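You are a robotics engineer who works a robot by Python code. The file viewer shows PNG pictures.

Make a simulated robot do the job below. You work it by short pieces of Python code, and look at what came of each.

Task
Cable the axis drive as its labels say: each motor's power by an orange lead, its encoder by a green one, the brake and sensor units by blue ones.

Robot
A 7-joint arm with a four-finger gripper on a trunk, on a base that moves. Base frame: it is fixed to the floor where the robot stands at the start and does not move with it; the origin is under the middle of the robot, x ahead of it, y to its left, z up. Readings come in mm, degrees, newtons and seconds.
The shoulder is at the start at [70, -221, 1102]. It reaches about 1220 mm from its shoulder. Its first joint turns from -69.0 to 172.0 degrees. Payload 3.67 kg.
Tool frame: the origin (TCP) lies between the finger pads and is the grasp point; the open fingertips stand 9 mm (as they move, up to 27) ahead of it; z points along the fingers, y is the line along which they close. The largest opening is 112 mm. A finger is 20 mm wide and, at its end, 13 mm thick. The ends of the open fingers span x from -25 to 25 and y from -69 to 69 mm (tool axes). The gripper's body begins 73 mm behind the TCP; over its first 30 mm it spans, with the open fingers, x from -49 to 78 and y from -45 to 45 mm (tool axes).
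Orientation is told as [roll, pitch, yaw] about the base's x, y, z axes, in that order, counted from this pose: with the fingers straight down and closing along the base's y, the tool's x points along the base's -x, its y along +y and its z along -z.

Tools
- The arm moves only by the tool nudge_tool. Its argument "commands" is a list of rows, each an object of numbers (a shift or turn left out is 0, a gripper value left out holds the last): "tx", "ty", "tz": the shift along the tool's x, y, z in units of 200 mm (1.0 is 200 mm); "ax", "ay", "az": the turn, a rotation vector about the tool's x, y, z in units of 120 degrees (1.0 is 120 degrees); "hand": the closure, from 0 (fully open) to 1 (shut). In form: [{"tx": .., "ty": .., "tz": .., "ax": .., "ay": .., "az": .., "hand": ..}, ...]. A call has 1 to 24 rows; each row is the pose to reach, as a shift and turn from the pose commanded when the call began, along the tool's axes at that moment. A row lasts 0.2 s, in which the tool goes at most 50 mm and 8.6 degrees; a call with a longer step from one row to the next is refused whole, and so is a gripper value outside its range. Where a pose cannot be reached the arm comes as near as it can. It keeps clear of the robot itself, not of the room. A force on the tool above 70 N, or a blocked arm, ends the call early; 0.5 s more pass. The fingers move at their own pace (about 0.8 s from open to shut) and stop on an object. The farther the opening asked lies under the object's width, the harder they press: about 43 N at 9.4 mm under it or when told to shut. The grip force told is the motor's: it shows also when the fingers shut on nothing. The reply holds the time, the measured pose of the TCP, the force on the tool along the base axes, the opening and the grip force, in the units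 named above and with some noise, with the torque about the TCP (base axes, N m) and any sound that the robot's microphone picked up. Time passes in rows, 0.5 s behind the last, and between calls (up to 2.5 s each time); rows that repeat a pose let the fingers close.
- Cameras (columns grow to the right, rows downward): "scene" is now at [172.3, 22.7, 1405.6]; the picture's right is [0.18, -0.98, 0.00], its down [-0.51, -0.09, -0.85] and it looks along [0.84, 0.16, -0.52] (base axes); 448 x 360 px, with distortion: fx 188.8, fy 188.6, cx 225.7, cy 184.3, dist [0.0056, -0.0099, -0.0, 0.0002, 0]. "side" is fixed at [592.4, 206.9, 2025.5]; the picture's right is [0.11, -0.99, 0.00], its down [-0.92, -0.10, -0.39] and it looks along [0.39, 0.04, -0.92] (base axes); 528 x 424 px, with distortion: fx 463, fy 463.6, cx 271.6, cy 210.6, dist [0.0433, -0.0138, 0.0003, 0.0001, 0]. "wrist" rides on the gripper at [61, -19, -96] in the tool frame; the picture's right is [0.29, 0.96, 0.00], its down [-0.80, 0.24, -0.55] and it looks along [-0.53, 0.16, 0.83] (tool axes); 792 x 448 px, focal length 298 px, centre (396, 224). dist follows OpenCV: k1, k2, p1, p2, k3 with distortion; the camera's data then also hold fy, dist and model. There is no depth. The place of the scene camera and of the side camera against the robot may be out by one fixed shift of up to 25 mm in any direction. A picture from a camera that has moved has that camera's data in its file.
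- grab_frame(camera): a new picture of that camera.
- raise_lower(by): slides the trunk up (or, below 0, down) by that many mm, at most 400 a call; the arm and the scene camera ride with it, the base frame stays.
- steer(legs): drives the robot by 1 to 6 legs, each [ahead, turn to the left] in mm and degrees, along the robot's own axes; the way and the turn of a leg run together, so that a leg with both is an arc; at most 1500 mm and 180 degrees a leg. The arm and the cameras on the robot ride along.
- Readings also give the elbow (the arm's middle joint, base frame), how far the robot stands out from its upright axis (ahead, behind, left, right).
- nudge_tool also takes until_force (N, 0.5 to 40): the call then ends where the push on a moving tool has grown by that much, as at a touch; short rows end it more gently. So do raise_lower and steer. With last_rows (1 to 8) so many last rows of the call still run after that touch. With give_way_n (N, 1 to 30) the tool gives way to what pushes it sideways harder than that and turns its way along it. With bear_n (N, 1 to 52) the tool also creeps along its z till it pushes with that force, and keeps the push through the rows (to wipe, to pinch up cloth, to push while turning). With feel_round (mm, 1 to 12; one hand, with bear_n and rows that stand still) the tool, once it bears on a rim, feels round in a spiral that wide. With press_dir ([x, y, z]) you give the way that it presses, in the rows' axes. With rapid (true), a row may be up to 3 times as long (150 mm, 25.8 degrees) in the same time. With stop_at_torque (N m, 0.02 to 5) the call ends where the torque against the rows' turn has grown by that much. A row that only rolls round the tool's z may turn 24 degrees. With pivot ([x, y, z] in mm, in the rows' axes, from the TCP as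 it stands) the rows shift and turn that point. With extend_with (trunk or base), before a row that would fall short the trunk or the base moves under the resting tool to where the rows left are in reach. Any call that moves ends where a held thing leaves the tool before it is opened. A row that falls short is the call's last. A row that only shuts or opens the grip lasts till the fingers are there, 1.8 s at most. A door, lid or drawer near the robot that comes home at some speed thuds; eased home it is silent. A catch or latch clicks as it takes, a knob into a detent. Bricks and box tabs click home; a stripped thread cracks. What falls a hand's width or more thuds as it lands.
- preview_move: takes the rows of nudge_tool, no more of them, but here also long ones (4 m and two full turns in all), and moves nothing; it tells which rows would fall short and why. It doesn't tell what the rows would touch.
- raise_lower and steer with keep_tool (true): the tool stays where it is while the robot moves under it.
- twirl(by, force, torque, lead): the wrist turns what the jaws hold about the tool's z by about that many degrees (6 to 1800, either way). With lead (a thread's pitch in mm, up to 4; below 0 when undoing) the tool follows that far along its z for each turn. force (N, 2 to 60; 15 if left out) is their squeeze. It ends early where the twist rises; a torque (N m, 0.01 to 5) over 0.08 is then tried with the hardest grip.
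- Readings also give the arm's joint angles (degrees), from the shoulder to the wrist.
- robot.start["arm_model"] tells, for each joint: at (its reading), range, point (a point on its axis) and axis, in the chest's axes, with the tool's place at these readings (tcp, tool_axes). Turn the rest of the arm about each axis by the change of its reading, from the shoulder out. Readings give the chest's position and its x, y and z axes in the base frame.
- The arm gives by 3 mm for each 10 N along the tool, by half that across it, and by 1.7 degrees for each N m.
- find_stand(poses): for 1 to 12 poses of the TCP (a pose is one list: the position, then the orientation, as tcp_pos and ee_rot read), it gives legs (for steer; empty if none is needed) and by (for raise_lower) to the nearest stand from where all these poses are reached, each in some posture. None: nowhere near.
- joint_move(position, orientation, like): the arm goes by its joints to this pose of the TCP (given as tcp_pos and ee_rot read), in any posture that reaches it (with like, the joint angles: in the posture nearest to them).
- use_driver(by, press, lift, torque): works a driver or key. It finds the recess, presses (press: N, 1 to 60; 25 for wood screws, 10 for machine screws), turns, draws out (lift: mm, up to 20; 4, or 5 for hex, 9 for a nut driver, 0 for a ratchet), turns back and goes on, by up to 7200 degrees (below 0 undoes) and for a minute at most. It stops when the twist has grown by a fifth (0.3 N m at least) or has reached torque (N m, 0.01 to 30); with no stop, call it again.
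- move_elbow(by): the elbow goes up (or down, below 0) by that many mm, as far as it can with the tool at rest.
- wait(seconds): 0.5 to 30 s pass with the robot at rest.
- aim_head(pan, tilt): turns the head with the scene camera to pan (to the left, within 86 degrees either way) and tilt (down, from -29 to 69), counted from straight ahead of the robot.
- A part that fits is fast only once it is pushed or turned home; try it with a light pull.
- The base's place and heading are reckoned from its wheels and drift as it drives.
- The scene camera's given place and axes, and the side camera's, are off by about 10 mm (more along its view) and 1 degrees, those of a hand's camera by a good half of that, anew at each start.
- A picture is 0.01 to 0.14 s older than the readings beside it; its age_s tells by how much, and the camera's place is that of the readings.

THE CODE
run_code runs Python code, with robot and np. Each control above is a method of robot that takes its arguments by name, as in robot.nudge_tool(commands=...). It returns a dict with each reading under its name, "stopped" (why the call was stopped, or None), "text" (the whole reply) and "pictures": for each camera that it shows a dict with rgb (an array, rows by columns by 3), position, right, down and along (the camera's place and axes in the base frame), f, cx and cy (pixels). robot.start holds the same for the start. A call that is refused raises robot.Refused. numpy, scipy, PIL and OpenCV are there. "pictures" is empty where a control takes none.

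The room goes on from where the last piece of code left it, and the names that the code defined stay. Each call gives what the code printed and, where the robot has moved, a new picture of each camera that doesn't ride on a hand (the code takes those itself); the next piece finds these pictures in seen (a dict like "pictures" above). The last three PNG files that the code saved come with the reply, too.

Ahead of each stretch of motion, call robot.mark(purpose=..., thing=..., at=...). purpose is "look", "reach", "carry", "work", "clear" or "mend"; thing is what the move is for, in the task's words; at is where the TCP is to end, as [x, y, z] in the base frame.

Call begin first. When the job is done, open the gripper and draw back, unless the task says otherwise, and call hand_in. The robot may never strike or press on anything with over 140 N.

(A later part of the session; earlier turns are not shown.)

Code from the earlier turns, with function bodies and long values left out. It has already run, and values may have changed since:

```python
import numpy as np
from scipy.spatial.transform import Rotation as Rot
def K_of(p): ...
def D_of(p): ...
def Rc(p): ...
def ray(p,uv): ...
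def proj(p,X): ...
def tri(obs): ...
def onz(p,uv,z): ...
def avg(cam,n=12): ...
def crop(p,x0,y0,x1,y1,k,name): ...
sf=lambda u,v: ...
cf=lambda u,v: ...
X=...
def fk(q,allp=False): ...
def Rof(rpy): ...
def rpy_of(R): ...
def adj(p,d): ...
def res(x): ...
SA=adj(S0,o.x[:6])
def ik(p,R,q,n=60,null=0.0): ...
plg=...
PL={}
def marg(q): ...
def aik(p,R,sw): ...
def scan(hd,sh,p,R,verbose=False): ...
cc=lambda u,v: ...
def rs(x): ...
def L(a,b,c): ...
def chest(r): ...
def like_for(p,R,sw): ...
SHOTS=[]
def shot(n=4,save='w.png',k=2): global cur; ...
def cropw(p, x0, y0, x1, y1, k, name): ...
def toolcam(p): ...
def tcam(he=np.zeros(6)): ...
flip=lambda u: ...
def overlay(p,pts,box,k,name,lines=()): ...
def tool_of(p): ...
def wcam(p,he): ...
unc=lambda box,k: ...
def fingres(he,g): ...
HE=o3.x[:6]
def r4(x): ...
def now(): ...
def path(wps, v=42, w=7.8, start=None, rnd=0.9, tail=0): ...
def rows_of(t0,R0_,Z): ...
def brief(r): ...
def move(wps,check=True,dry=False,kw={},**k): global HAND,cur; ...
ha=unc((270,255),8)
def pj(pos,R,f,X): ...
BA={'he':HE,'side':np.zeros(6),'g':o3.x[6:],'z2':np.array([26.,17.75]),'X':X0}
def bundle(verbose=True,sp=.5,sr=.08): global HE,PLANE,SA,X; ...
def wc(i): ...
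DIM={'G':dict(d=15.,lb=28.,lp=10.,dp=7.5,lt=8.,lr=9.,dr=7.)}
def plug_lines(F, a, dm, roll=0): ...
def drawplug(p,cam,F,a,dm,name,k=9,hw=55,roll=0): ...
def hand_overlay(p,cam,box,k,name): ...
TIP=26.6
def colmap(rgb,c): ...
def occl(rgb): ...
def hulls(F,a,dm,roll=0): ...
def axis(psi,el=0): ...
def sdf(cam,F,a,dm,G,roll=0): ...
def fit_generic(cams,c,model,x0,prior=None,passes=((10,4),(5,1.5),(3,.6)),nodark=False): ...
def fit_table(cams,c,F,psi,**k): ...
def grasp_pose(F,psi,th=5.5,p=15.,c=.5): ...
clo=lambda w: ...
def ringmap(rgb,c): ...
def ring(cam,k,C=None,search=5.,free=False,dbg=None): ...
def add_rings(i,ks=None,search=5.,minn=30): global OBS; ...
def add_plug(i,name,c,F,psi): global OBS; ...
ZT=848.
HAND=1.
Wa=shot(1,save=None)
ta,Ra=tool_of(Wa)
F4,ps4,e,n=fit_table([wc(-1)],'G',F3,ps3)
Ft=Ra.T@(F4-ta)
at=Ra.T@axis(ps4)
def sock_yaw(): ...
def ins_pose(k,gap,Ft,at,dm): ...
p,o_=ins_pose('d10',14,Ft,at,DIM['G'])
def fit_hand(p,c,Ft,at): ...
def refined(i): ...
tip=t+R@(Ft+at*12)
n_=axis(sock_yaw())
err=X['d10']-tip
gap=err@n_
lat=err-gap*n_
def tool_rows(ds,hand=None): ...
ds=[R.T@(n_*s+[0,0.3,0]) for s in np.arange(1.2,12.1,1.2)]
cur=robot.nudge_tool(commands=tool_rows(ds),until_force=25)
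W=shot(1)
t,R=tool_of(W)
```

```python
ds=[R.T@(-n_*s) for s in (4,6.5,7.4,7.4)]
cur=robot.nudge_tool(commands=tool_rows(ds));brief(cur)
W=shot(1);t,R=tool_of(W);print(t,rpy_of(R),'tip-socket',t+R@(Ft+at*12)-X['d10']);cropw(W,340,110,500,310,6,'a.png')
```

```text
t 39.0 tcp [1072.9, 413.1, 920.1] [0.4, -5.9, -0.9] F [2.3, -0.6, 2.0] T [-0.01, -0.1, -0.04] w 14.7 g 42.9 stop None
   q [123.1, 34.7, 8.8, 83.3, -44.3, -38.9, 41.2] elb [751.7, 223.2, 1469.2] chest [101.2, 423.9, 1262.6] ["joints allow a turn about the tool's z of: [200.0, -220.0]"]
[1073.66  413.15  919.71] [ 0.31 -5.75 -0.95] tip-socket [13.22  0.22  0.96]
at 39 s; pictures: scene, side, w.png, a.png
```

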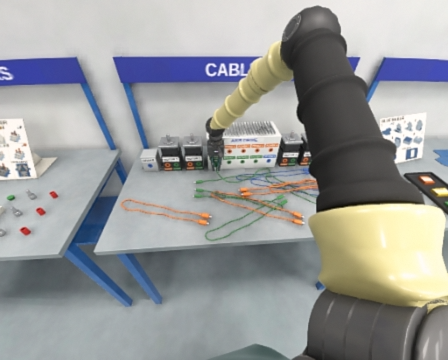

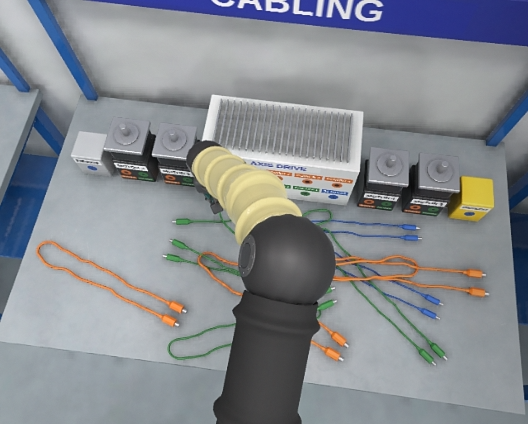

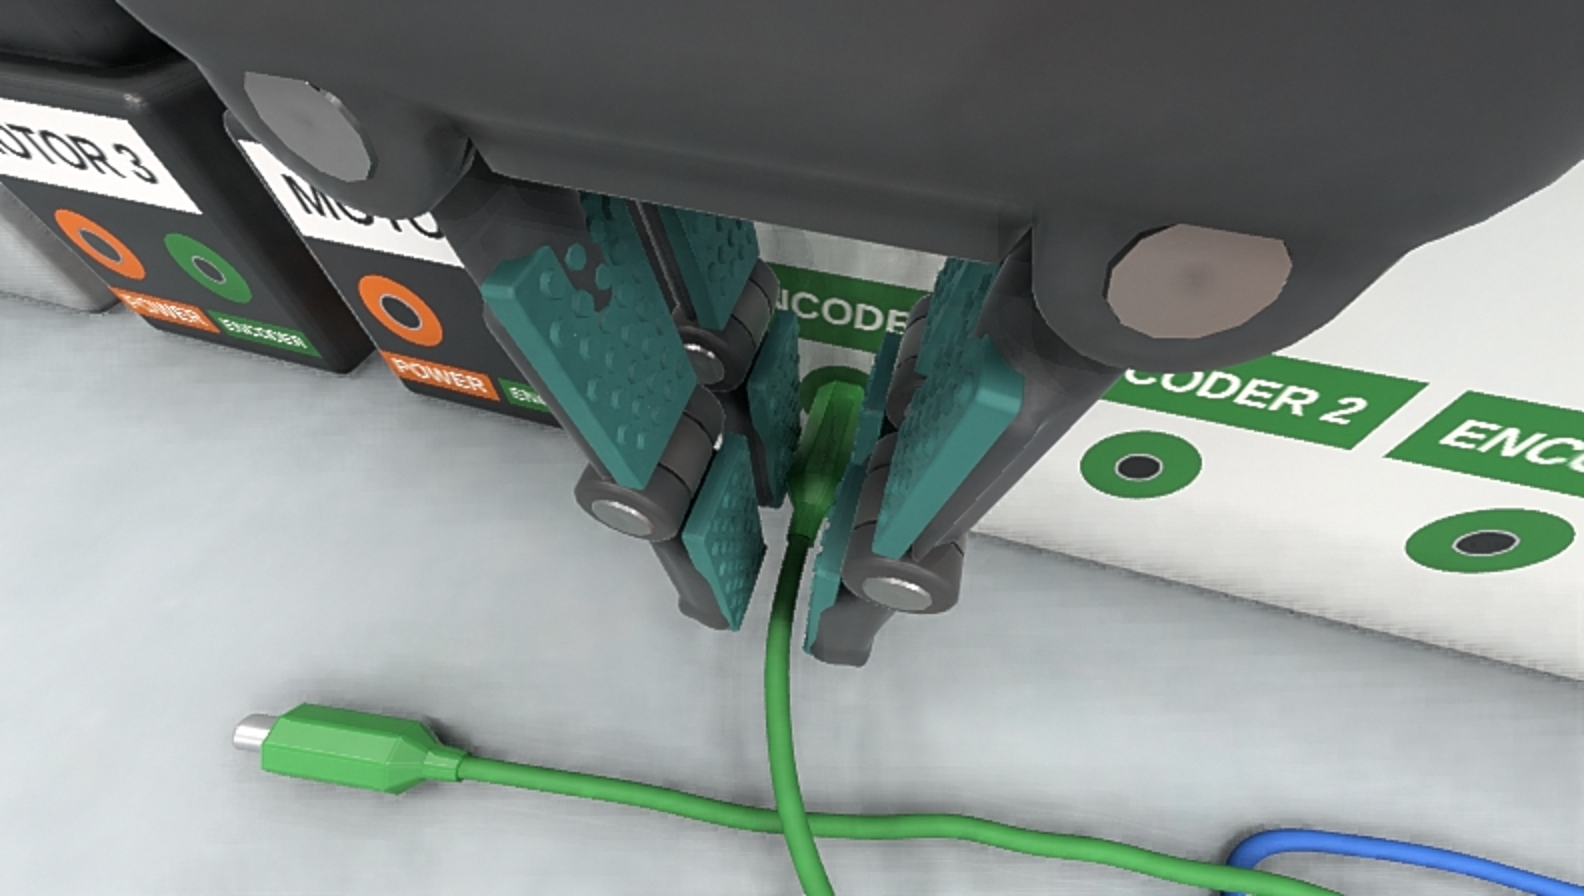

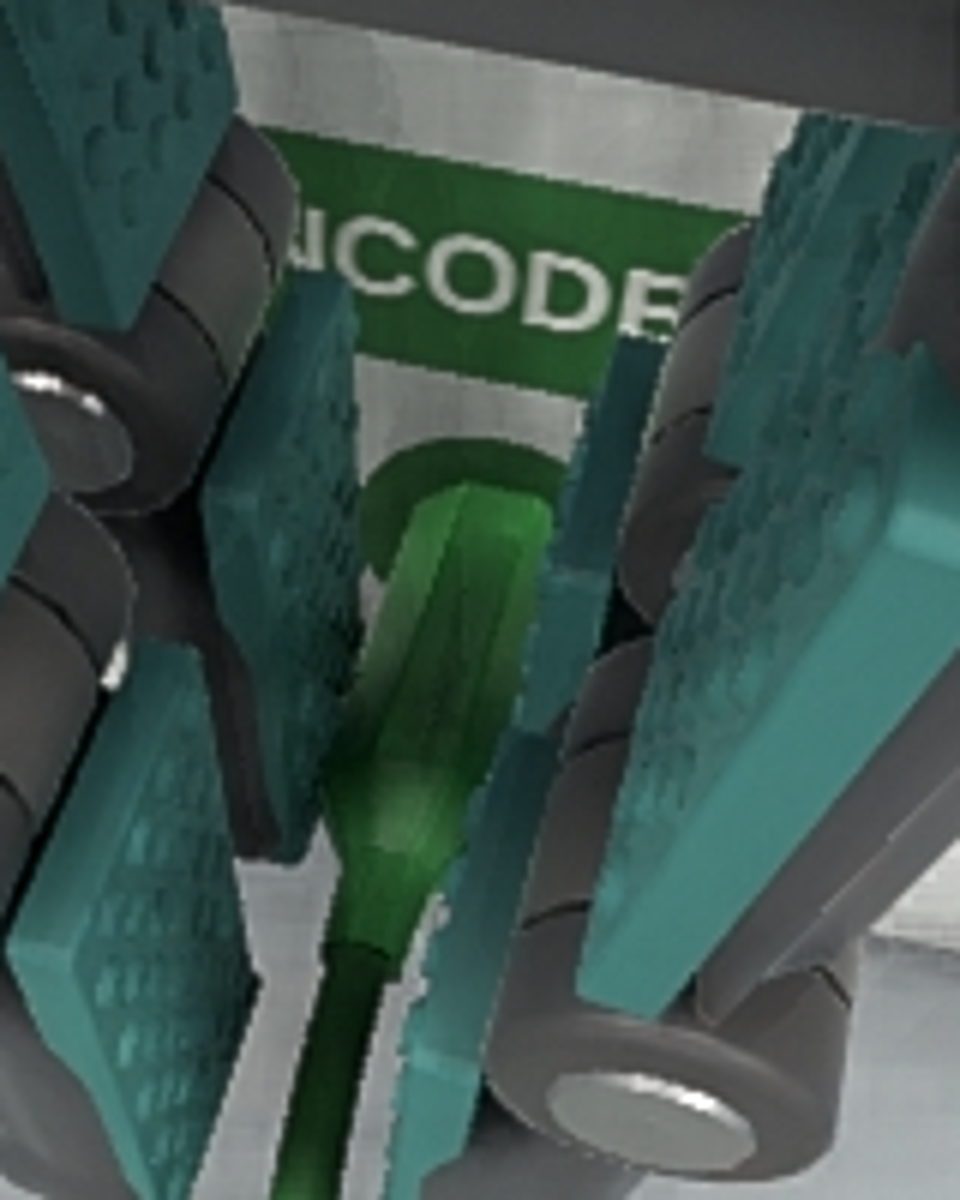

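```python
for i in(-1,-3):print({k:z['n'] for k,z in add_rings(i,minn=22).items()})
bundle(verbose=False,sp=.9,sr=.15)
t,R=refined(-1);print('socket in tool',R.T@(X['d10']-t),Ft)
DONE=['d10']
def leave(nxt,w_open,up=32,back=14,**k):
    # open, lift off the plug and flow on through the next waypoints
    global cur,HAND
    t,R=now();o_=rpy_of(R);h=clo(w_open)
    t0,R0_,Z=path([(t+[-back*.3,0,up],o_,h)]+nxt,start=(t,R),**k)
    Z[:,6]=np.minimum(Z[:,6],h) if nxt[-1][2] is None or nxt[-1][2]<=h else h
    Z=np.vstack([np.r_[t+[.6,0,0],o_,h],Z]);return run(t,R,Z)
def run(t0,R0_,Z,**kw):
    global cur,HAND
    while len(Z):
        n=len(Z) if len(Z)<=24 else min(24,len(Z)-6)
        rows=rows_of(t0,R0_,Z[:n]);pv=robot.preview_move(commands=rows)['text']
        if 'every row is in reach' not in pv: print('PREVIEW',pv);return None
        cur=robot.nudge_tool(commands=rows,**kw);HAND=rows[-1]['hand'];brief(cur)
        if cur['stopped']:return cur
        t0,R0_=Z[n-1][:3],Rof(Z[n-1][3:6]);Z=Z[n:]
    return cur
TEFF=28.
def grasp_pose(F,psi,th=5.5,p=15.5,c=0):
    R=Rof([0,-th,psi]);t=F-axis(psi)*p-R@np.array([-25,0,TIP]);t[2]=ZT+c-(R@np.array([25,0,TEFF]))[2];return t,[0,-th,psi]
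def look_plug(c,F,psi,**k):
    W=shot(1);cam=wc(-1);F,psi,e,n=fit_table([cam],c,F,psi,**k);t,R=tool_of(W);print('plug',F,round(psi,1),'fit',round(e,3),n,'in tool',R.T@(F-t))
    drawplug(W,cam,F,axis(psi),DIM[c],'a.png',k=5,hw=70);return F,psi
F,psi=X['G1b_F'].copy(),97.
g,o_=grasp_pose(F,psi)
robot.mark(purpose='reach',thing='green lead, second plug',at=[float(v) for v in g])
leave([([1030,430,958],[0,-5.5,25],None),(g+[0,-4,55],[0,-5.5,psi-8],None),(g+[0,0,20],o_,None)],30,v=30)
F,psi=look_plug('G',F,psi)
```

```text
{'mA_p': 77, 'mA_e': 88, 'mB_p': 90, 'd11': 90, 'd12': 70}
{'mA_p': 76, 'mA_e': 86, 'mB_p': 90, 'd10': 39, 'd11': 90, 'd12': 76}
cost 15.9 n 137 he [-5.05  4.18 -2.48 -0.29  0.63  0.23] sd [0.56 0.33 0.9  0.11 0.19 0.09] 
side [  4.61  15.8  -26.81  -0.28   0.28   0.8 ] g [24.73  5.29 56.11  9.04 26.44 17.9 ] plane 1113.719038631506 yaw -0.64 pitch 73.47839587522579
socket in tool [-40.09  -0.01  26.59] [-40.3    0.07  26.99]
t 42.9 tcp [1013.7, 475.8, 899.1] [0.2, -5.5, 96.7] F [-0.2, 0.3, -0.7] T [-0.01, 0.02, 0.01] w 31.0 g 0.1 stop None
   q [116.0, 44.7, 29.5, 86.9, -59.1, -48.3, -45.3] elb [763.5, 159.2, 1401.1] chest [100.8, 424.4, 1262.1] ["joints allow a turn about the tool's z of: [300.0, -130.0]"]
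plug [1010.01  521.28  855.25] 97.8 fit 0.089 762 in tool [-41.07  -1.65  46.34]
at 43 s; pictures: scene, side, w.png, a.png
```

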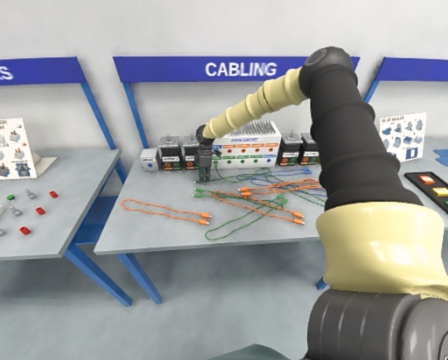

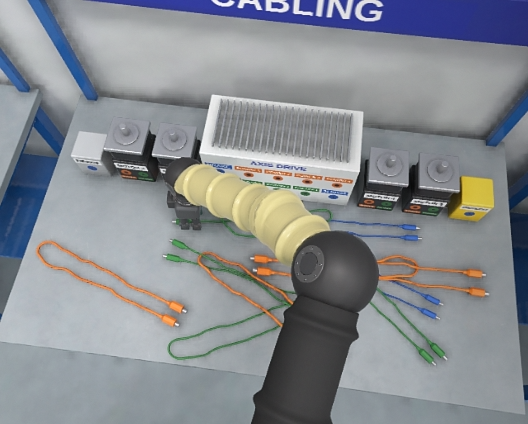

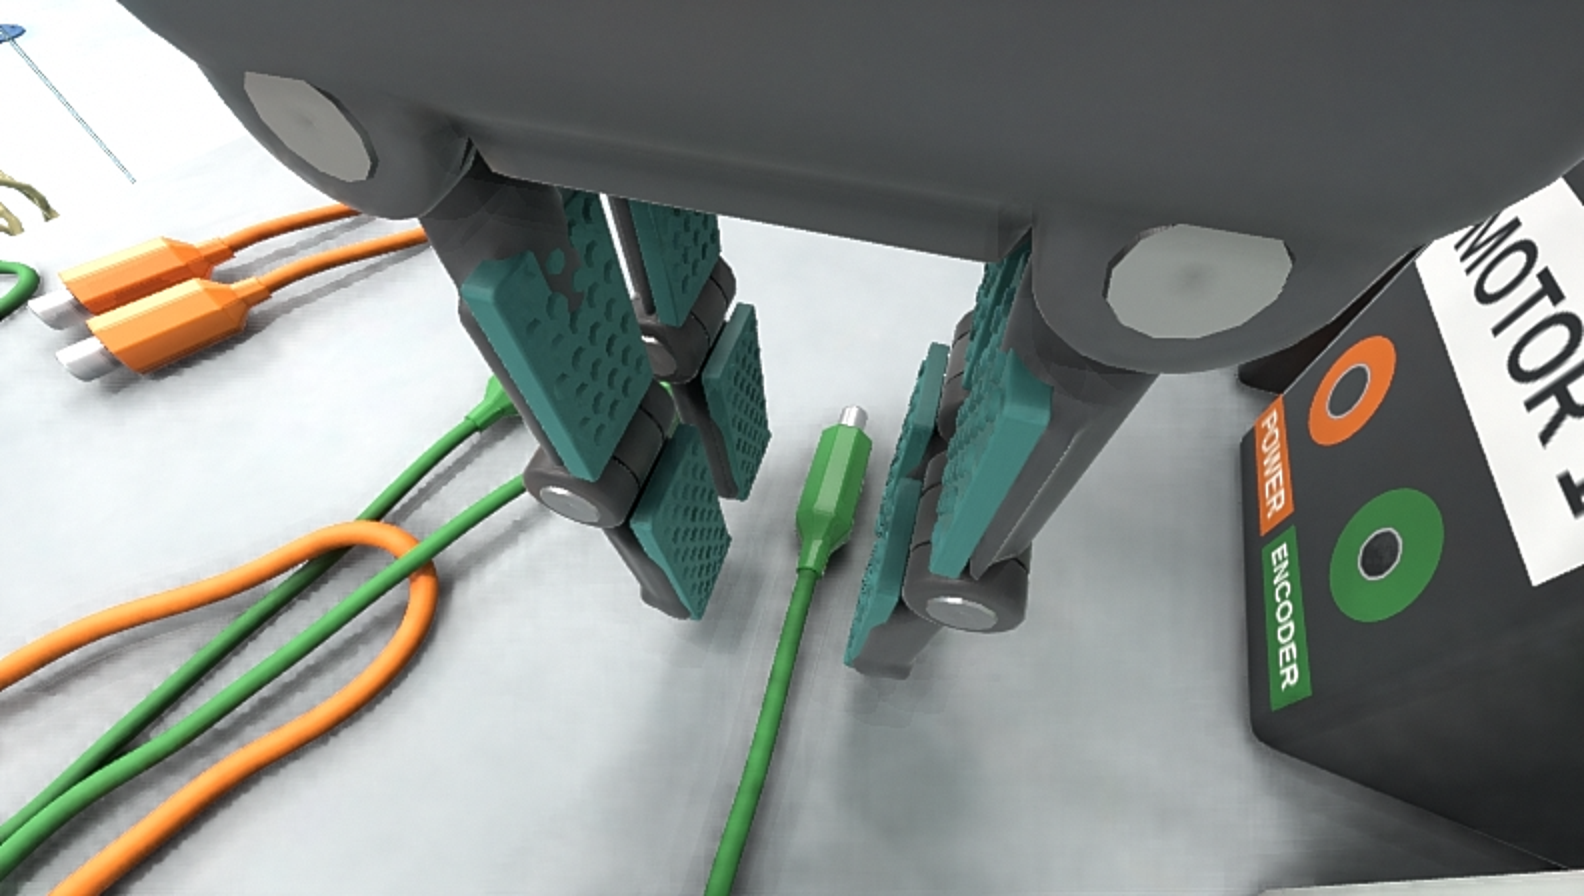

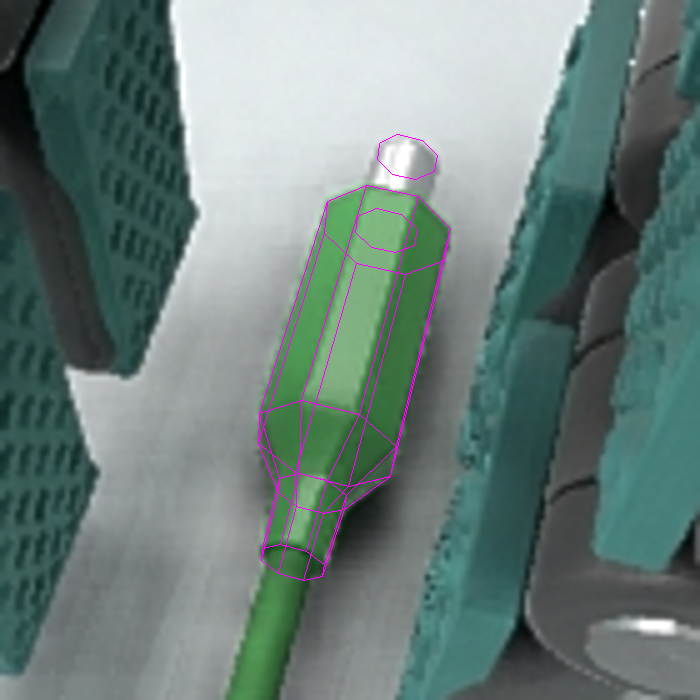

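```python
TEFF=27.7
def descend(c,F,psi,wopen,th=5.5,p=15.5):
    global cur,HAND
    g,o_=grasp_pose(F,psi,th,p);t,R=tool_of(SHOTS[-1]);h=t[2]-g[2]
    dz=[z for z in(30,24,19,14,9) if z<h-3]+[5,2.5,1,-.3,-1.6,-2.9,-4.2,-5.5]
    Z=[np.r_[g+[0,0,z],o_,clo(wopen)] for z in dz]
    if h<30: Z[0][:2]=(Z[0][:2]*2+t[:2])/3
    cur=robot.nudge_tool(commands=rows_of(t,R,Z),until_force=3.5);HAND=clo(wopen);brief(cur)
    dzz=cur['tcp_pos'][2]-g[2];print('touch height error',round(dzz,1));return cur['stopped'] is not None and abs(dzz)<3.
def close(c,F,psi,th=5.5):
    global cur,HAND,Ft,at,COL
    cur=robot.nudge_tool(commands=[dict(hand=1.)]);HAND=1.;brief(cur);COL=c
    W=shot(1,save=None);t,R=tool_of(W);e_=rpy_of(R);Rn=Rof([0,-(th-e_[1])/2,e_[2]])
    tn=t.copy();tn[2]=ZT-(Rn@[25,0,TEFF])[2];ct=tcam(HE)
    cam=dict(ct,rgb=W['rgb'],position=tn+Rn@ct['position'],right=Rn@ct['right'],down=Rn@ct['down'],along=Rn@ct['along'])
    F0=F+Rn[:,1]*((tn-F)@Rn[:,1])
    F_,ps,e,n=fit_table([cam],c,F0,e_[2],passes=((6,2),(3,.6)));Ft=Rn.T@(F_-tn);at=Rn.T@axis(ps)
    print('in hand',Ft,at,'fit',round(e,3),n);drawplug(W,cam,F_,axis(ps),DIM[c],'b.png',k=5,hw=70)
    at[1]*=.5;at/=np.linalg.norm(at)
    return abs(cur['width']-DIM[c]['d'])<2.5
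def at_socket(k,ks=None):
    W=shot(1);got=add_rings(-1,ks,minn=22);print({a:z['n'] for a,z in got.items()})
    bundle(verbose=False,sp=.9,sr=.15);t,R=refined(-1);dm=DIM[COL]
    n_=axis(sock_yaw());err=X[k]-(t+R@(Ft+at*dm['lp']));gap=err@n_;lat=err-gap*n_;print(k,X[k],'gap',round(gap,1),'lat',lat,'axis',R@at)
    ct=tcam(HE);L=[(proj(ct,x),proj(ct,y)) for x,y in plug_lines_tool(Ft,at,dm)]
    overlay(W,[proj(ct,R.T@(X[k]-t))],(370,135,470,285),7,'a.png',L)
    return gap,lat
def plug_lines_tool(Ft,at,dm):
    Q=np.diag([-1.,1,-1]);return [(Q@x,Q@y) for x,y in plug_lines(Q@Ft,Q@at,dm)]
def carry(k,via,thing,gap=13,**kw):
    p,o_=ins_pose(k,gap,Ft,at,DIM[COL])
    robot.mark(purpose='carry',thing=thing,at=[float(v) for v in ins_pose(k,-12,Ft,at,DIM[COL])[0]])
    t,R=now();return run(*path(via+[(p+[-22,0,2],o_,1),(p,o_,1)],start=(t,R),**kw))
add_rings(-1)
if descend('G',F,psi,30) and close('G',F,psi):
    t,R=now()
    carry('mB_e',[(t+[-2,3,42],[0,-5.5,80],1)],'green lead, second plug to MOTOR 1 ENCODER',v=25,w=7.5)
    gap,lat=at_socket('mB_e')
```

```text
t 44.9 tcp [1015.2, 478.9, 879.9] [-0.2, -5.6, 98.0] F [-0.3, 0.1, 0.4] T [0.01, -0.01, -0.02] w 31.0 g 0.3 stop stopped in row 7: the force on the tool changed by as much as was asked; the commanded pose now lies on the row's line, as far along as the tool got
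   q [114.1, 44.0, 29.6, 85.9, -59.0, -47.0, -46.7] elb [767.0, 163.8, 1392.6] chest [100.8, 424.2, 1262.0] ["joints allow a turn about the tool's z of: [300.0, -130.0]", "stopped in row 7: the force on the tool changed by as much as was asked; the commanded pose now lies on the row's line, as far along as the tool got"]
touch height error 1.9
t 45.5 tcp [1014.8, 478.9, 880.1] [-0.2, -5.6, 98.0] F [0.1, -0.3, 0.5] T [-0.02, -0.01, -0.02] w 14.7 g 42.4 stop None
   q [114.2, 44.1, 29.6, 86.0, -59.0, -47.0, -46.7] elb [765.8, 164.8, 1390.3] chest [101.1, 424.5, 1262.0] ['mean force: [0.15, -0.55, 0.26]', "joints allow a turn about the tool's z of: [300.0, -130.0]"]
in hand [-39.    -0.2   26.49] [-1.   -0.01  0.09] fit 0.14 385
t 48.9 tcp [1052.3, 506.5, 915.7] [0.4, -5.2, -0.3] F [0.4, -0.5, -0.5] T [0.01, -0.01, 0.01] w 15.3 g 42.5 stop None
   q [120.6, 26.5, 10.4, 82.3, -39.2, -38.5, 44.3] elb [754.1, 300.3, 1471.1] chest [101.8, 423.3, 1263.3] ["joints allow a turn about the tool's z of: [190.0, -230.0]"]
{'brakeU': 80, 'mA_p': 74, 'mB_e': 54, 'd10': 71, 'd11': 49}
cost 16.8 n 151 he [-5.09  4.2  -2.41 -0.28  0.63  0.23] sd [0.52 0.3  0.86 0.1  0.18 0.08] 
side [  4.81  15.38 -26.41  -0.25   0.28   0.8 ] g [24.72  5.29 56.08  9.04 26.43 17.89] plane 1113.936798586029 yaw -0.64 pitch 73.49142013222314
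mB_e [1116.67  505.84  893.28] gap 11.9 lat [0.   0.29 1.55] axis [ 1.   -0.01 -0.01]
at 49 s; pictures: scene, side, b.png, w.png, a.png
```

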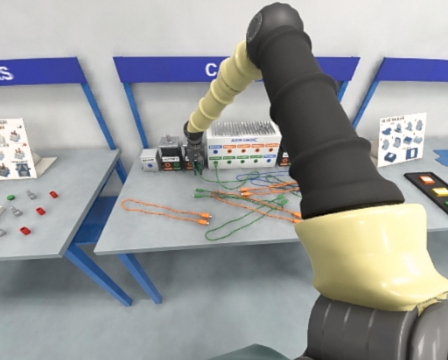

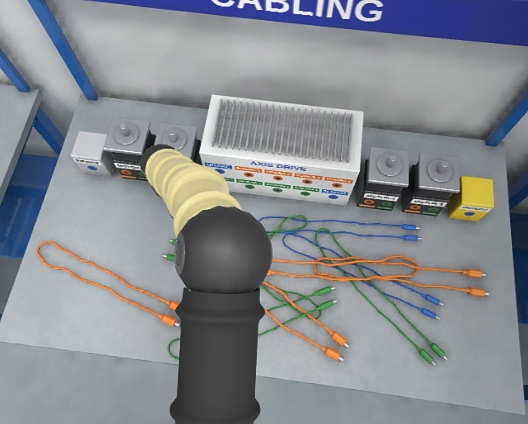

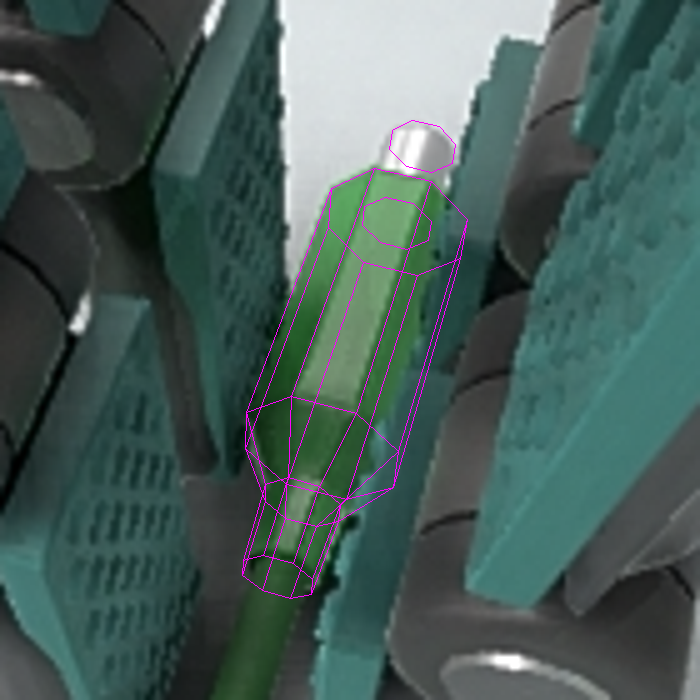

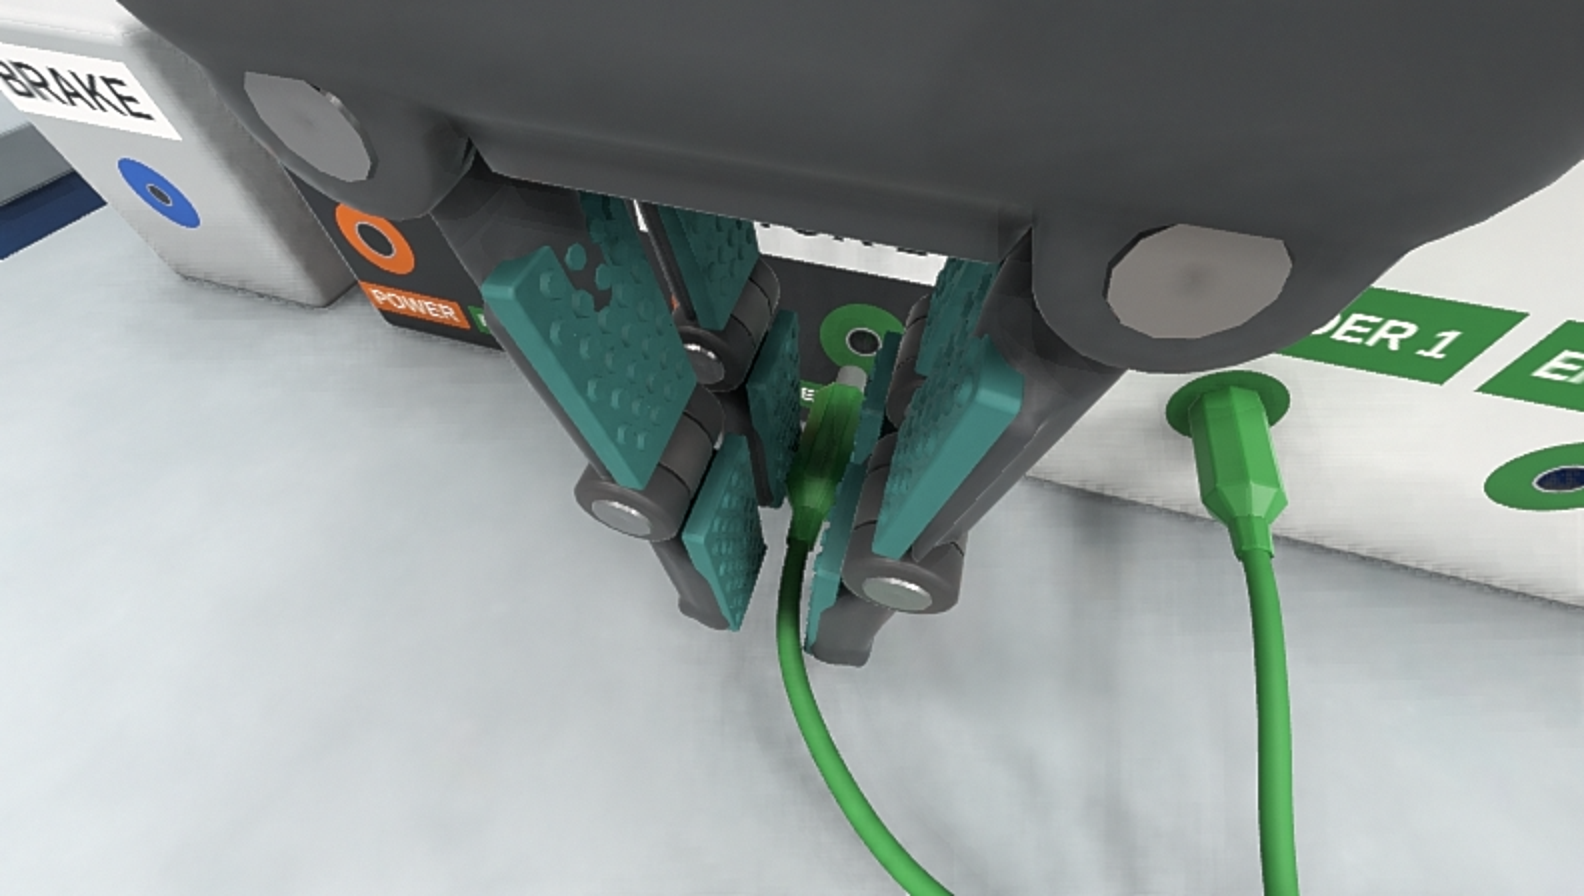

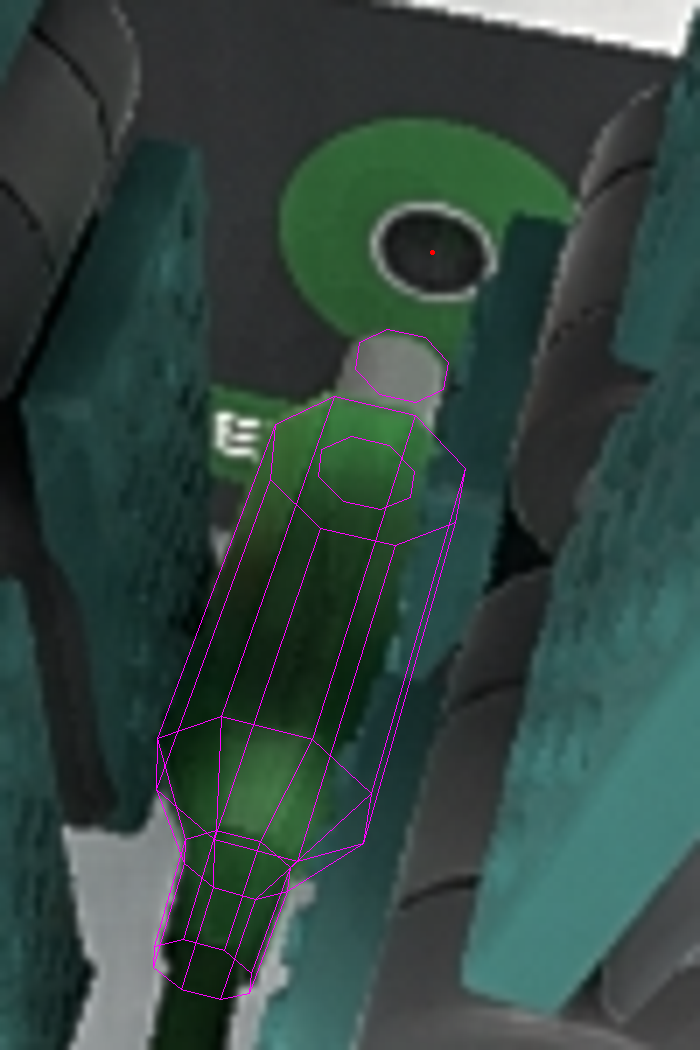

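```python
def depth_of(k):
    t,R=now();t=(t+np.array(cur['tcp_pos']))/2;n_=axis(sock_yaw());e=t+R@(Ft+at*DIM[COL]['lp'])-X[k];return e@n_,e-(e@n_)*n_,R
def enter(k,gap,lat,thing):
    global cur
    t,R=refined(-1);n_=axis(sock_yaw())
    robot.mark(purpose='work',thing=thing,at=[float(v) for v in t+lat+n_*(gap+12)])
    ss=[s for s in (gap-18,gap-13,gap-8,gap-4) if s>1.5]+list(np.arange(gap-1.5,gap+12,1.8))
    cur=robot.nudge_tool(commands=tool_rows([R.T@(lat+n_*s) for s in ss]),until_force=6);brief(cur)
    d,l,R=depth_of(k);print('depth',round(d,1),l);return d
def home(k,d,over=6.,uf=26,pull=True):
    global cur
    n_=axis(sock_yaw());R=now()[1];lp=DIM[COL]['lp'];f=np.array(cur['contact_force']);side=(f-(f@n_)*n_)/6*(np.linalg.norm(f[1:])>2)
    L=lp-d+over;N=int(np.ceil(L/1.6))
    cur=robot.nudge_tool(commands=tool_rows([R.T@(n_*s+side) for s in np.linspace(L/N,L,N)]),until_force=uf);brief(cur)
    snap='snap' in cur['text'] or 'click' in cur['text'];d,l,R=depth_of(k);print('depth',round(d,1),l,'snap',snap)
    if not(snap and pull):return False
    return tug(k)
def tug(k):
    global cur
    n_=axis(sock_yaw());R=now()[1];b=max(0,-np.array(cur['contact_force'])@n_)/2.85+1.5
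    cur=robot.nudge_tool(commands=tool_rows([R.T@(-n_*s) for s in (b*.6,b,b)]));brief(cur)
    d,l,R=depth_of(k);f=np.array(cur['contact_force'])@n_;print('pull',round(f,1),'depth',round(d,1))
    W=shot(1,save=None);cropw(W,340,110,500,310,4,'a.png');return f>1.8 and d>DIM[COL]['lp']-2.5
def plug_in(k,gap,lat,thing):
    d=enter(k,gap,lat,thing)
    if d<3:
        W=shot(1);cropw(W,370,135,470,285,7,'a.png');print('ON RIM');return False
    ok=home(k,d)
    if ok:DONE.append(k)
    else:W=shot(1);cropw(W,370,135,470,285,7,'a.png')
    print('seated',ok);return ok
plug_in('mB_e',gap,lat,'green plug into MOTOR 1 ENCODER')
```

```text
t 50.8 tcp [1064.9, 507.3, 916.8] [0.3, -5.3, -0.4] F [-0.1, -1.6, 0.8] T [-0.01, -0.08, -0.07] w 14.7 g 42.7 stop stopped in row 6: the force on the tool changed by as much as was asked; the commanded pose now lies on the row's line, as far along as the tool got
   q [119.7, 27.0, 11.4, 80.1, -39.5, -40.0, 43.7] elb [756.1, 296.2, 1462.3] chest [101.1, 424.4, 1261.8] ["joints allow a turn about the tool's z of: [190.0, -230.0]", "stopped in row 6: the force on the tool changed by as much as was asked; the commanded pose now lies on the row's line, as far along as the tool got"]
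depth 1.2 [0.   0.34 0.21]
ON RIM
at 51 s; pictures: scene, side, w.png, a.png
```

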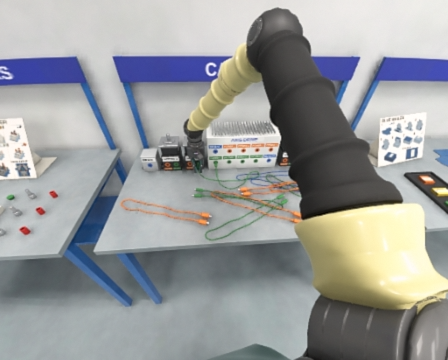

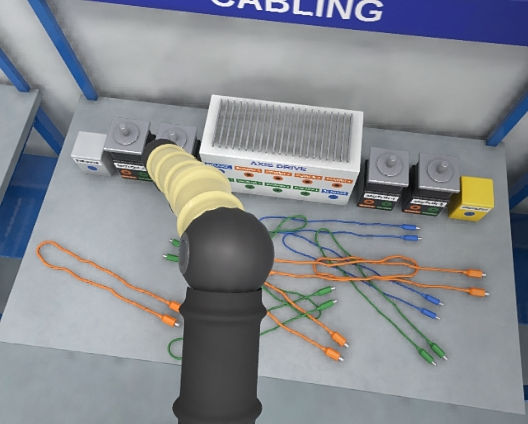

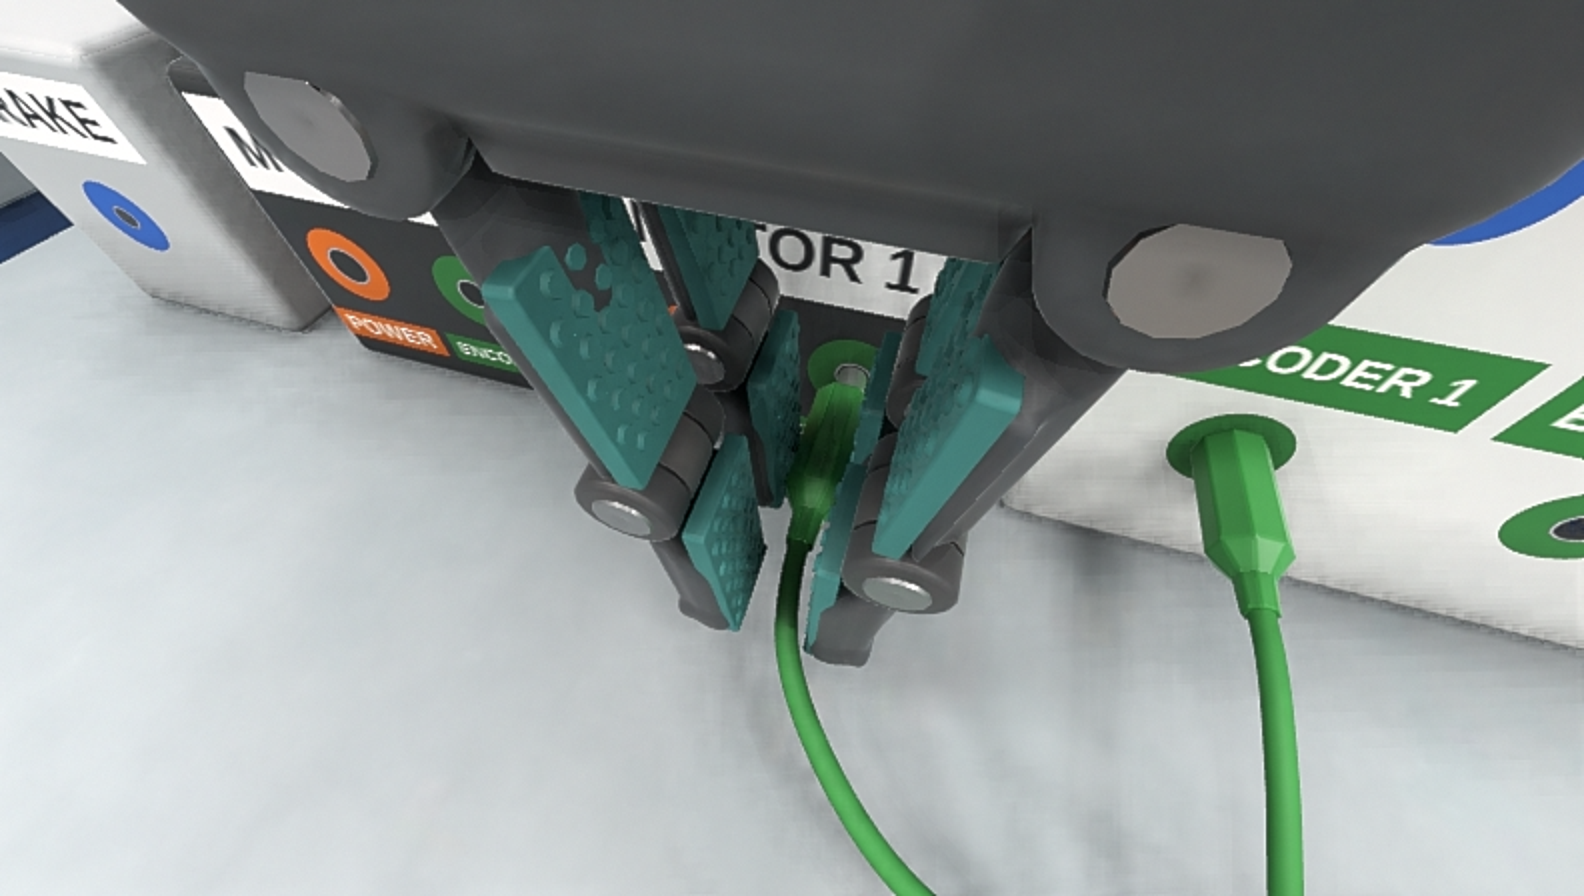

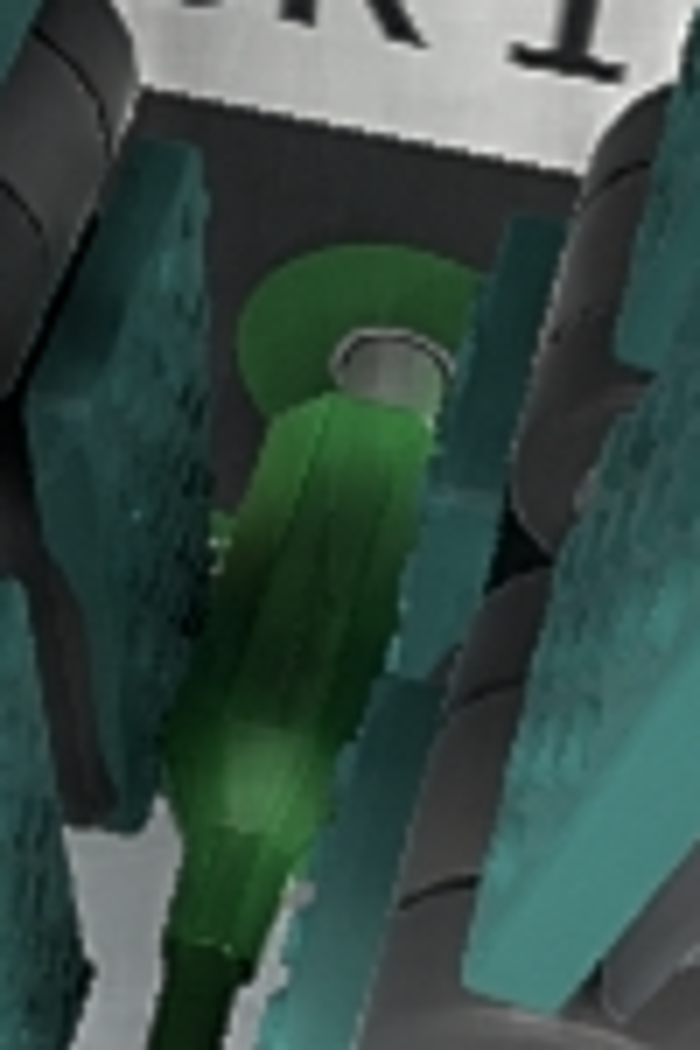

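```python
def home(k,d,over=6.,uf=24,pull=True):
    global cur
    n_=axis(sock_yaw());R=now()[1];lp=DIM[COL]['lp'];f=np.array(cur['contact_force']);fl=f-(f@n_)*n_;side=fl/4*(np.linalg.norm(fl)>1.3)
    L=lp-d+over;N=int(np.ceil(L/1.8))
    cur=robot.nudge_tool(commands=tool_rows([R.T@(n_*s+side) for s in np.linspace(L/N,L,N)]),until_force=uf);brief(cur)
    snap='snap' in cur['text'] or 'click' in cur['text'];d,l,R=depth_of(k);print('depth',round(d,1),l,'snap',snap)
    if not(snap and pull):return False
    return tug(k)
ok=home('mB_e',1.6);print(ok)
if ok:DONE.append('mB_e')
```

```text
t 53.6 tcp [1076.1, 507.1, 917.6] [0.2, -4.9, -0.7] F [-2.2, 0.2, 1.2] T [0.03, -0.05, -0.05] w 14.7 g 42.7 stop stopped in row 10: the force on the tool changed by as much as was asked; the commanded pose now lies on the row's line, as far along as the tool got
   q [118.7, 27.2, 12.2, 77.6, -38.5, -41.8, 42.2] elb [757.2, 297.1, 1451.6] chest [101.0, 424.6, 1261.8] ["joints allow a turn about the tool's z of: [190.0, -230.0]", 'heard: snap', "stopped in row 10: the force on the tool changed by as much as was asked; the commanded pose now lies on the row's line, as far along as the tool got"]
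depth 12.1 [-0.   -0.13  0.65] snap True
t 54.3 tcp [1075.9, 507.0, 917.2] [0.2, -5.3, -0.5] F [3.3, -0.4, -1.6] T [0.03, -0.01, 0.02] w 14.7 g 42.8 stop None
   q [119.0, 27.0, 11.8, 78.2, -38.8, -40.9, 42.6] elb [756.0, 300.2, 1454.6] chest [101.7, 422.3, 1261.4] ["joints allow a turn about the tool's z of: [190.0, -230.0]"]
pull 3.3 depth 12.1
True
at 54 s; pictures: scene, side, a.png
```

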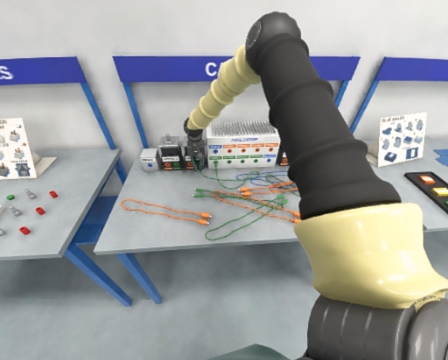

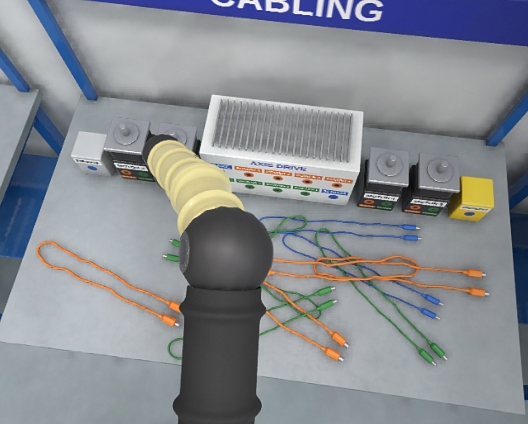

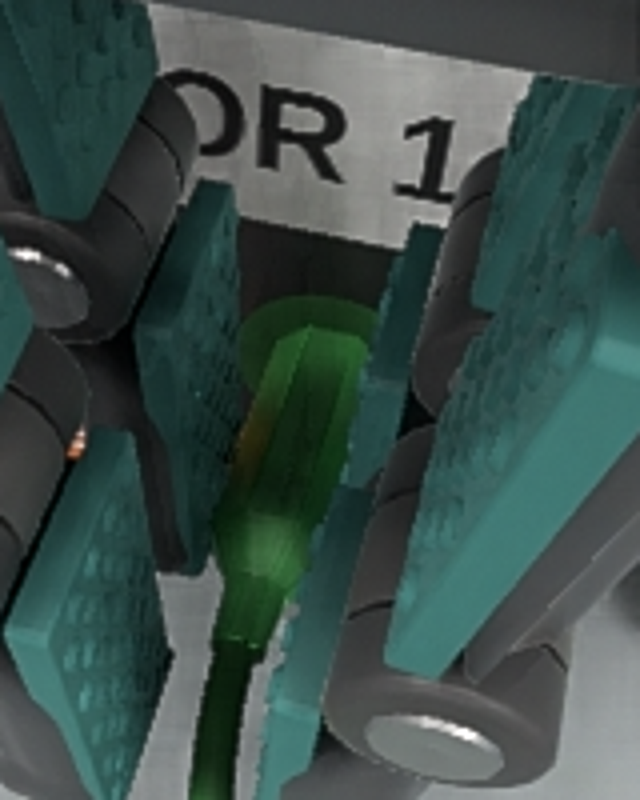

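```python
def rcam(i):
    t,R=refined(i);ct=tcam(HE);return dict(ct,rgb=SHOTS[i]['rgb'],position=t+R@ct['position'],right=R@ct['right'],down=R@ct['down'],along=R@ct['along'])
def fit_free(cams,c,F,psi,el=0):
    dm=DIM[c];x,e,n=fit_generic(cams,c,lambda x:(x[:3],axis(x[3],x[4]),dm,x[5]),np.r_[F,psi,el,0],prior=lambda x:[(x[2]-F[2])*.1,x[4]*.03,x[5]*.02],passes=((6,2),(3,.6)));return x,e,n
for nm,u,ps in(('G2a',ha(400,590),70),('G2b',ha(180,835),82)):
    F0=onz(rcam(0),u,855.2);F0,ps,e,n=fit_table([rcam(0)],'G',F0,ps);print(nm,F0,ps,e)
    for v in([0,2,3],[0,3]):print(fit_free([rcam(i) for i in v],'G',F0,ps))
    PL[nm]=(F0,ps)
cropw(SHOTS[3],0,110,280,330,5,'a.png')
```

```text
G2a [954.14 518.33 855.25] 72.35957385684644 0.0782641548437095
(array([953.81, 518.07, 855.59,  70.61,  -4.05,   2.56]), np.float64(0.08078413043541825), 1563)
(array([953.76, 518.19, 855.89,  70.7 ,  -3.58,  11.51]), np.float64(0.09714397234451533), 1056)
G2b [912.3  525.56 855.25] 83.146337052854 0.08324321617356988
(array([912.1 , 525.53, 855.43,  83.33,  -0.25,   0.69]), np.float64(0.08722217452734488), 1925)
(array([912.13, 525.54, 855.45,  83.2 ,  -0.28,   0.79]), np.float64(0.08925515309379055), 1308)
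at 54 s; pictures: a.png
```

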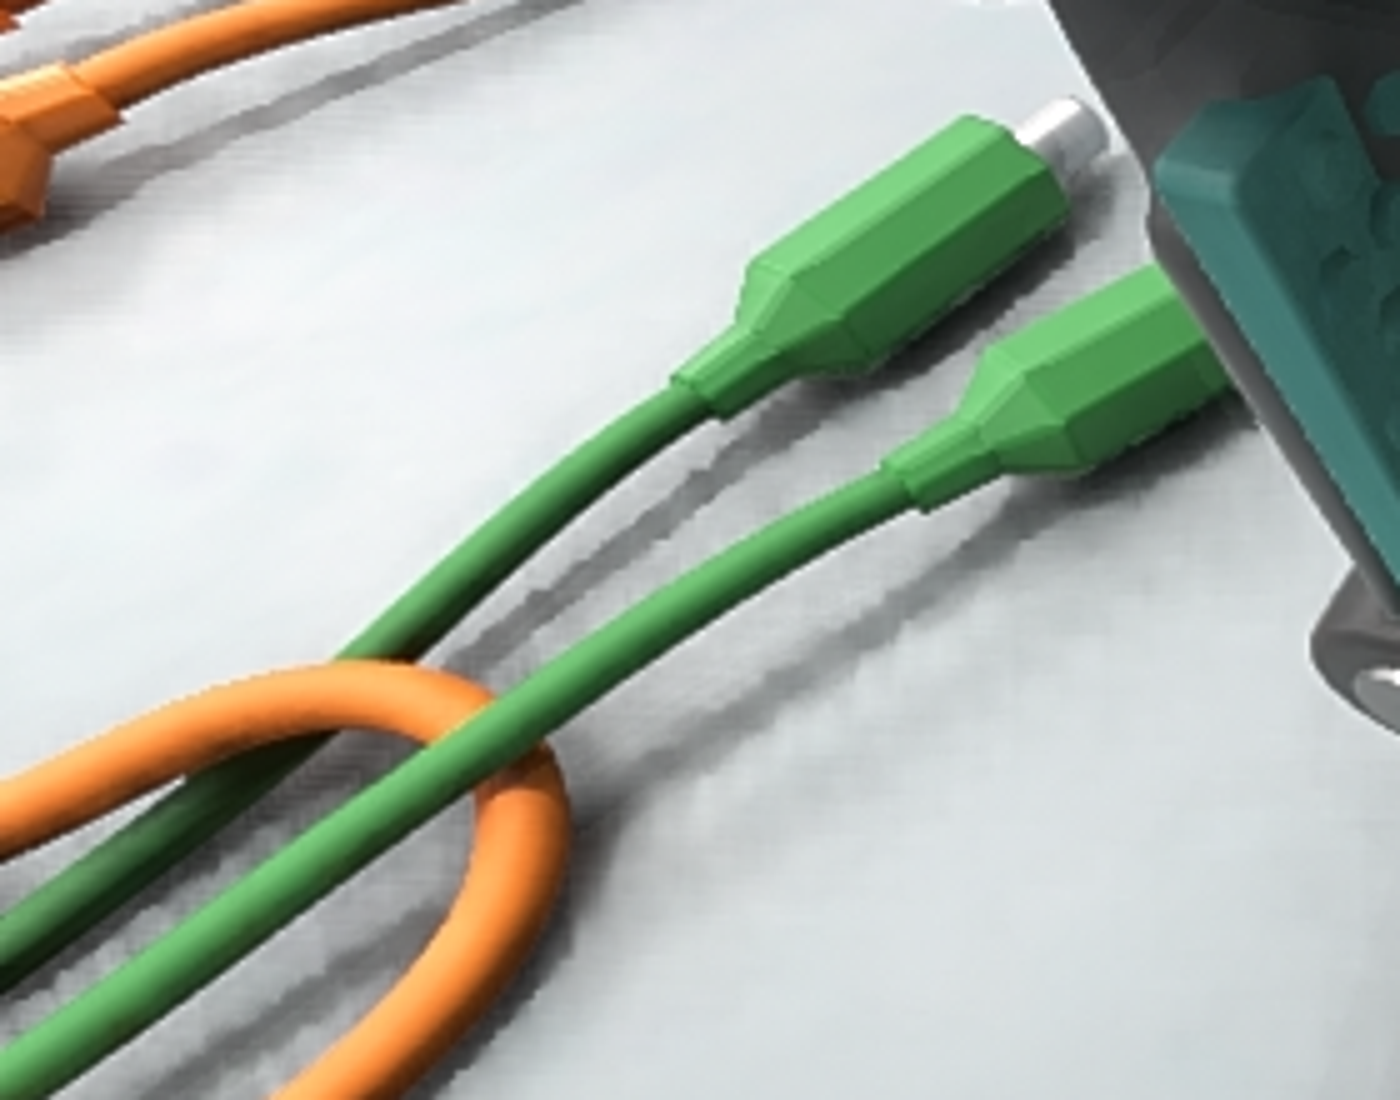

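```python
for k,(a_,b_) in plg.items():
    if k[:2] in('G1','G2'):continue
    dm=DIM[k[0]];A=onz(SA,sf(*a_),ZT+dm['d']/2+2);B=onz(SA,sf(*b_),ZT+dm['d']/2+2);ps=np.degrees(np.arctan2(*(B-A)[1::-1]))
    F_,ps2,e,n=fit_table([SA],k[0],A+axis(ps)*16,ps,passes=((3,1),(2.5,.7)));PL[k]=(F_,ps2);print(k,F_,round(ps),round(ps2,1),round(e,2))
g,o_=grasp_pose(*PL['B1b'])
robot.mark(purpose='reach',thing='blue lead, first plug',at=[float(v) for v in g])
leave([([1020,440,1010],[0,-8,-8],clo(30)),([965,170,1040],[0,-12,-40],clo(26))],30)
W=shot(1);print({a:z['n'] for a,z in add_rings(-1,minn=25,search=7).items()})
```

```text
O1a [784.38 462.   858.5 ] -108 -108.9 0.13
O1b [751.04 472.9  858.5 ] -109 -108.3 0.15
O2a [751.87  62.9  858.5 ] -126 -122.8 0.12
O2b [719.42  74.12 858.5 ] -116 -111.6 0.12
O3a [ 962.45 -265.06  858.5 ] -90 -90.2 0.14
O3b [ 915.09 -269.11  858.5 ] -93 -92.3 0.15
O4a [933.35 303.69 858.5 ] 92 91.7 0.11
O4b [902.87 292.67 858.5 ] 93 90.3 0.19
G3a [879.03 104.61 855.25] -66 -64.3 0.08
G3b [846.4   98.18 855.25] -62 -59.1 0.16
G4a [ 754.24 -167.58  855.25] -133 -131.1 0.08
G4b [ 738.55 -141.49  855.25] -131 -128.9 0.09
B1a [1068.74 -105.61  854.5 ] -88 -89.9 0.12
B1b [1040.72 -110.01  854.5 ] -88 -86.4 0.13
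B2a [ 877.95 -161.47  854.5 ] -111 -111.2 0.12
B2b [ 843.33 -152.45  854.5 ] -111 -110.0 0.11
t 57.4 tcp [962.5, 172.0, 1037.6] [0.5, -11.9, -40.0] F [-0.5, 0.0, -0.4] T [0.01, 0.03, 0.0] w 30.6 g 0.0 stop None
   q [151.3, 30.9, -25.6, 107.0, -39.4, -28.2, 66.8] elb [624.2, 159.3, 1630.8] chest [100.7, 423.6, 1261.0] ["joints allow a turn about the tool's z of: [190.0, -260.0]"]
{'d01': 90, 'd02': 90, 'd04': 61, 'd10': 65, 'd11': 90, 'd12': 90, 'd14': 41, 'mC_p': 36}
at 57 s; pictures: scene, side, w.png
```

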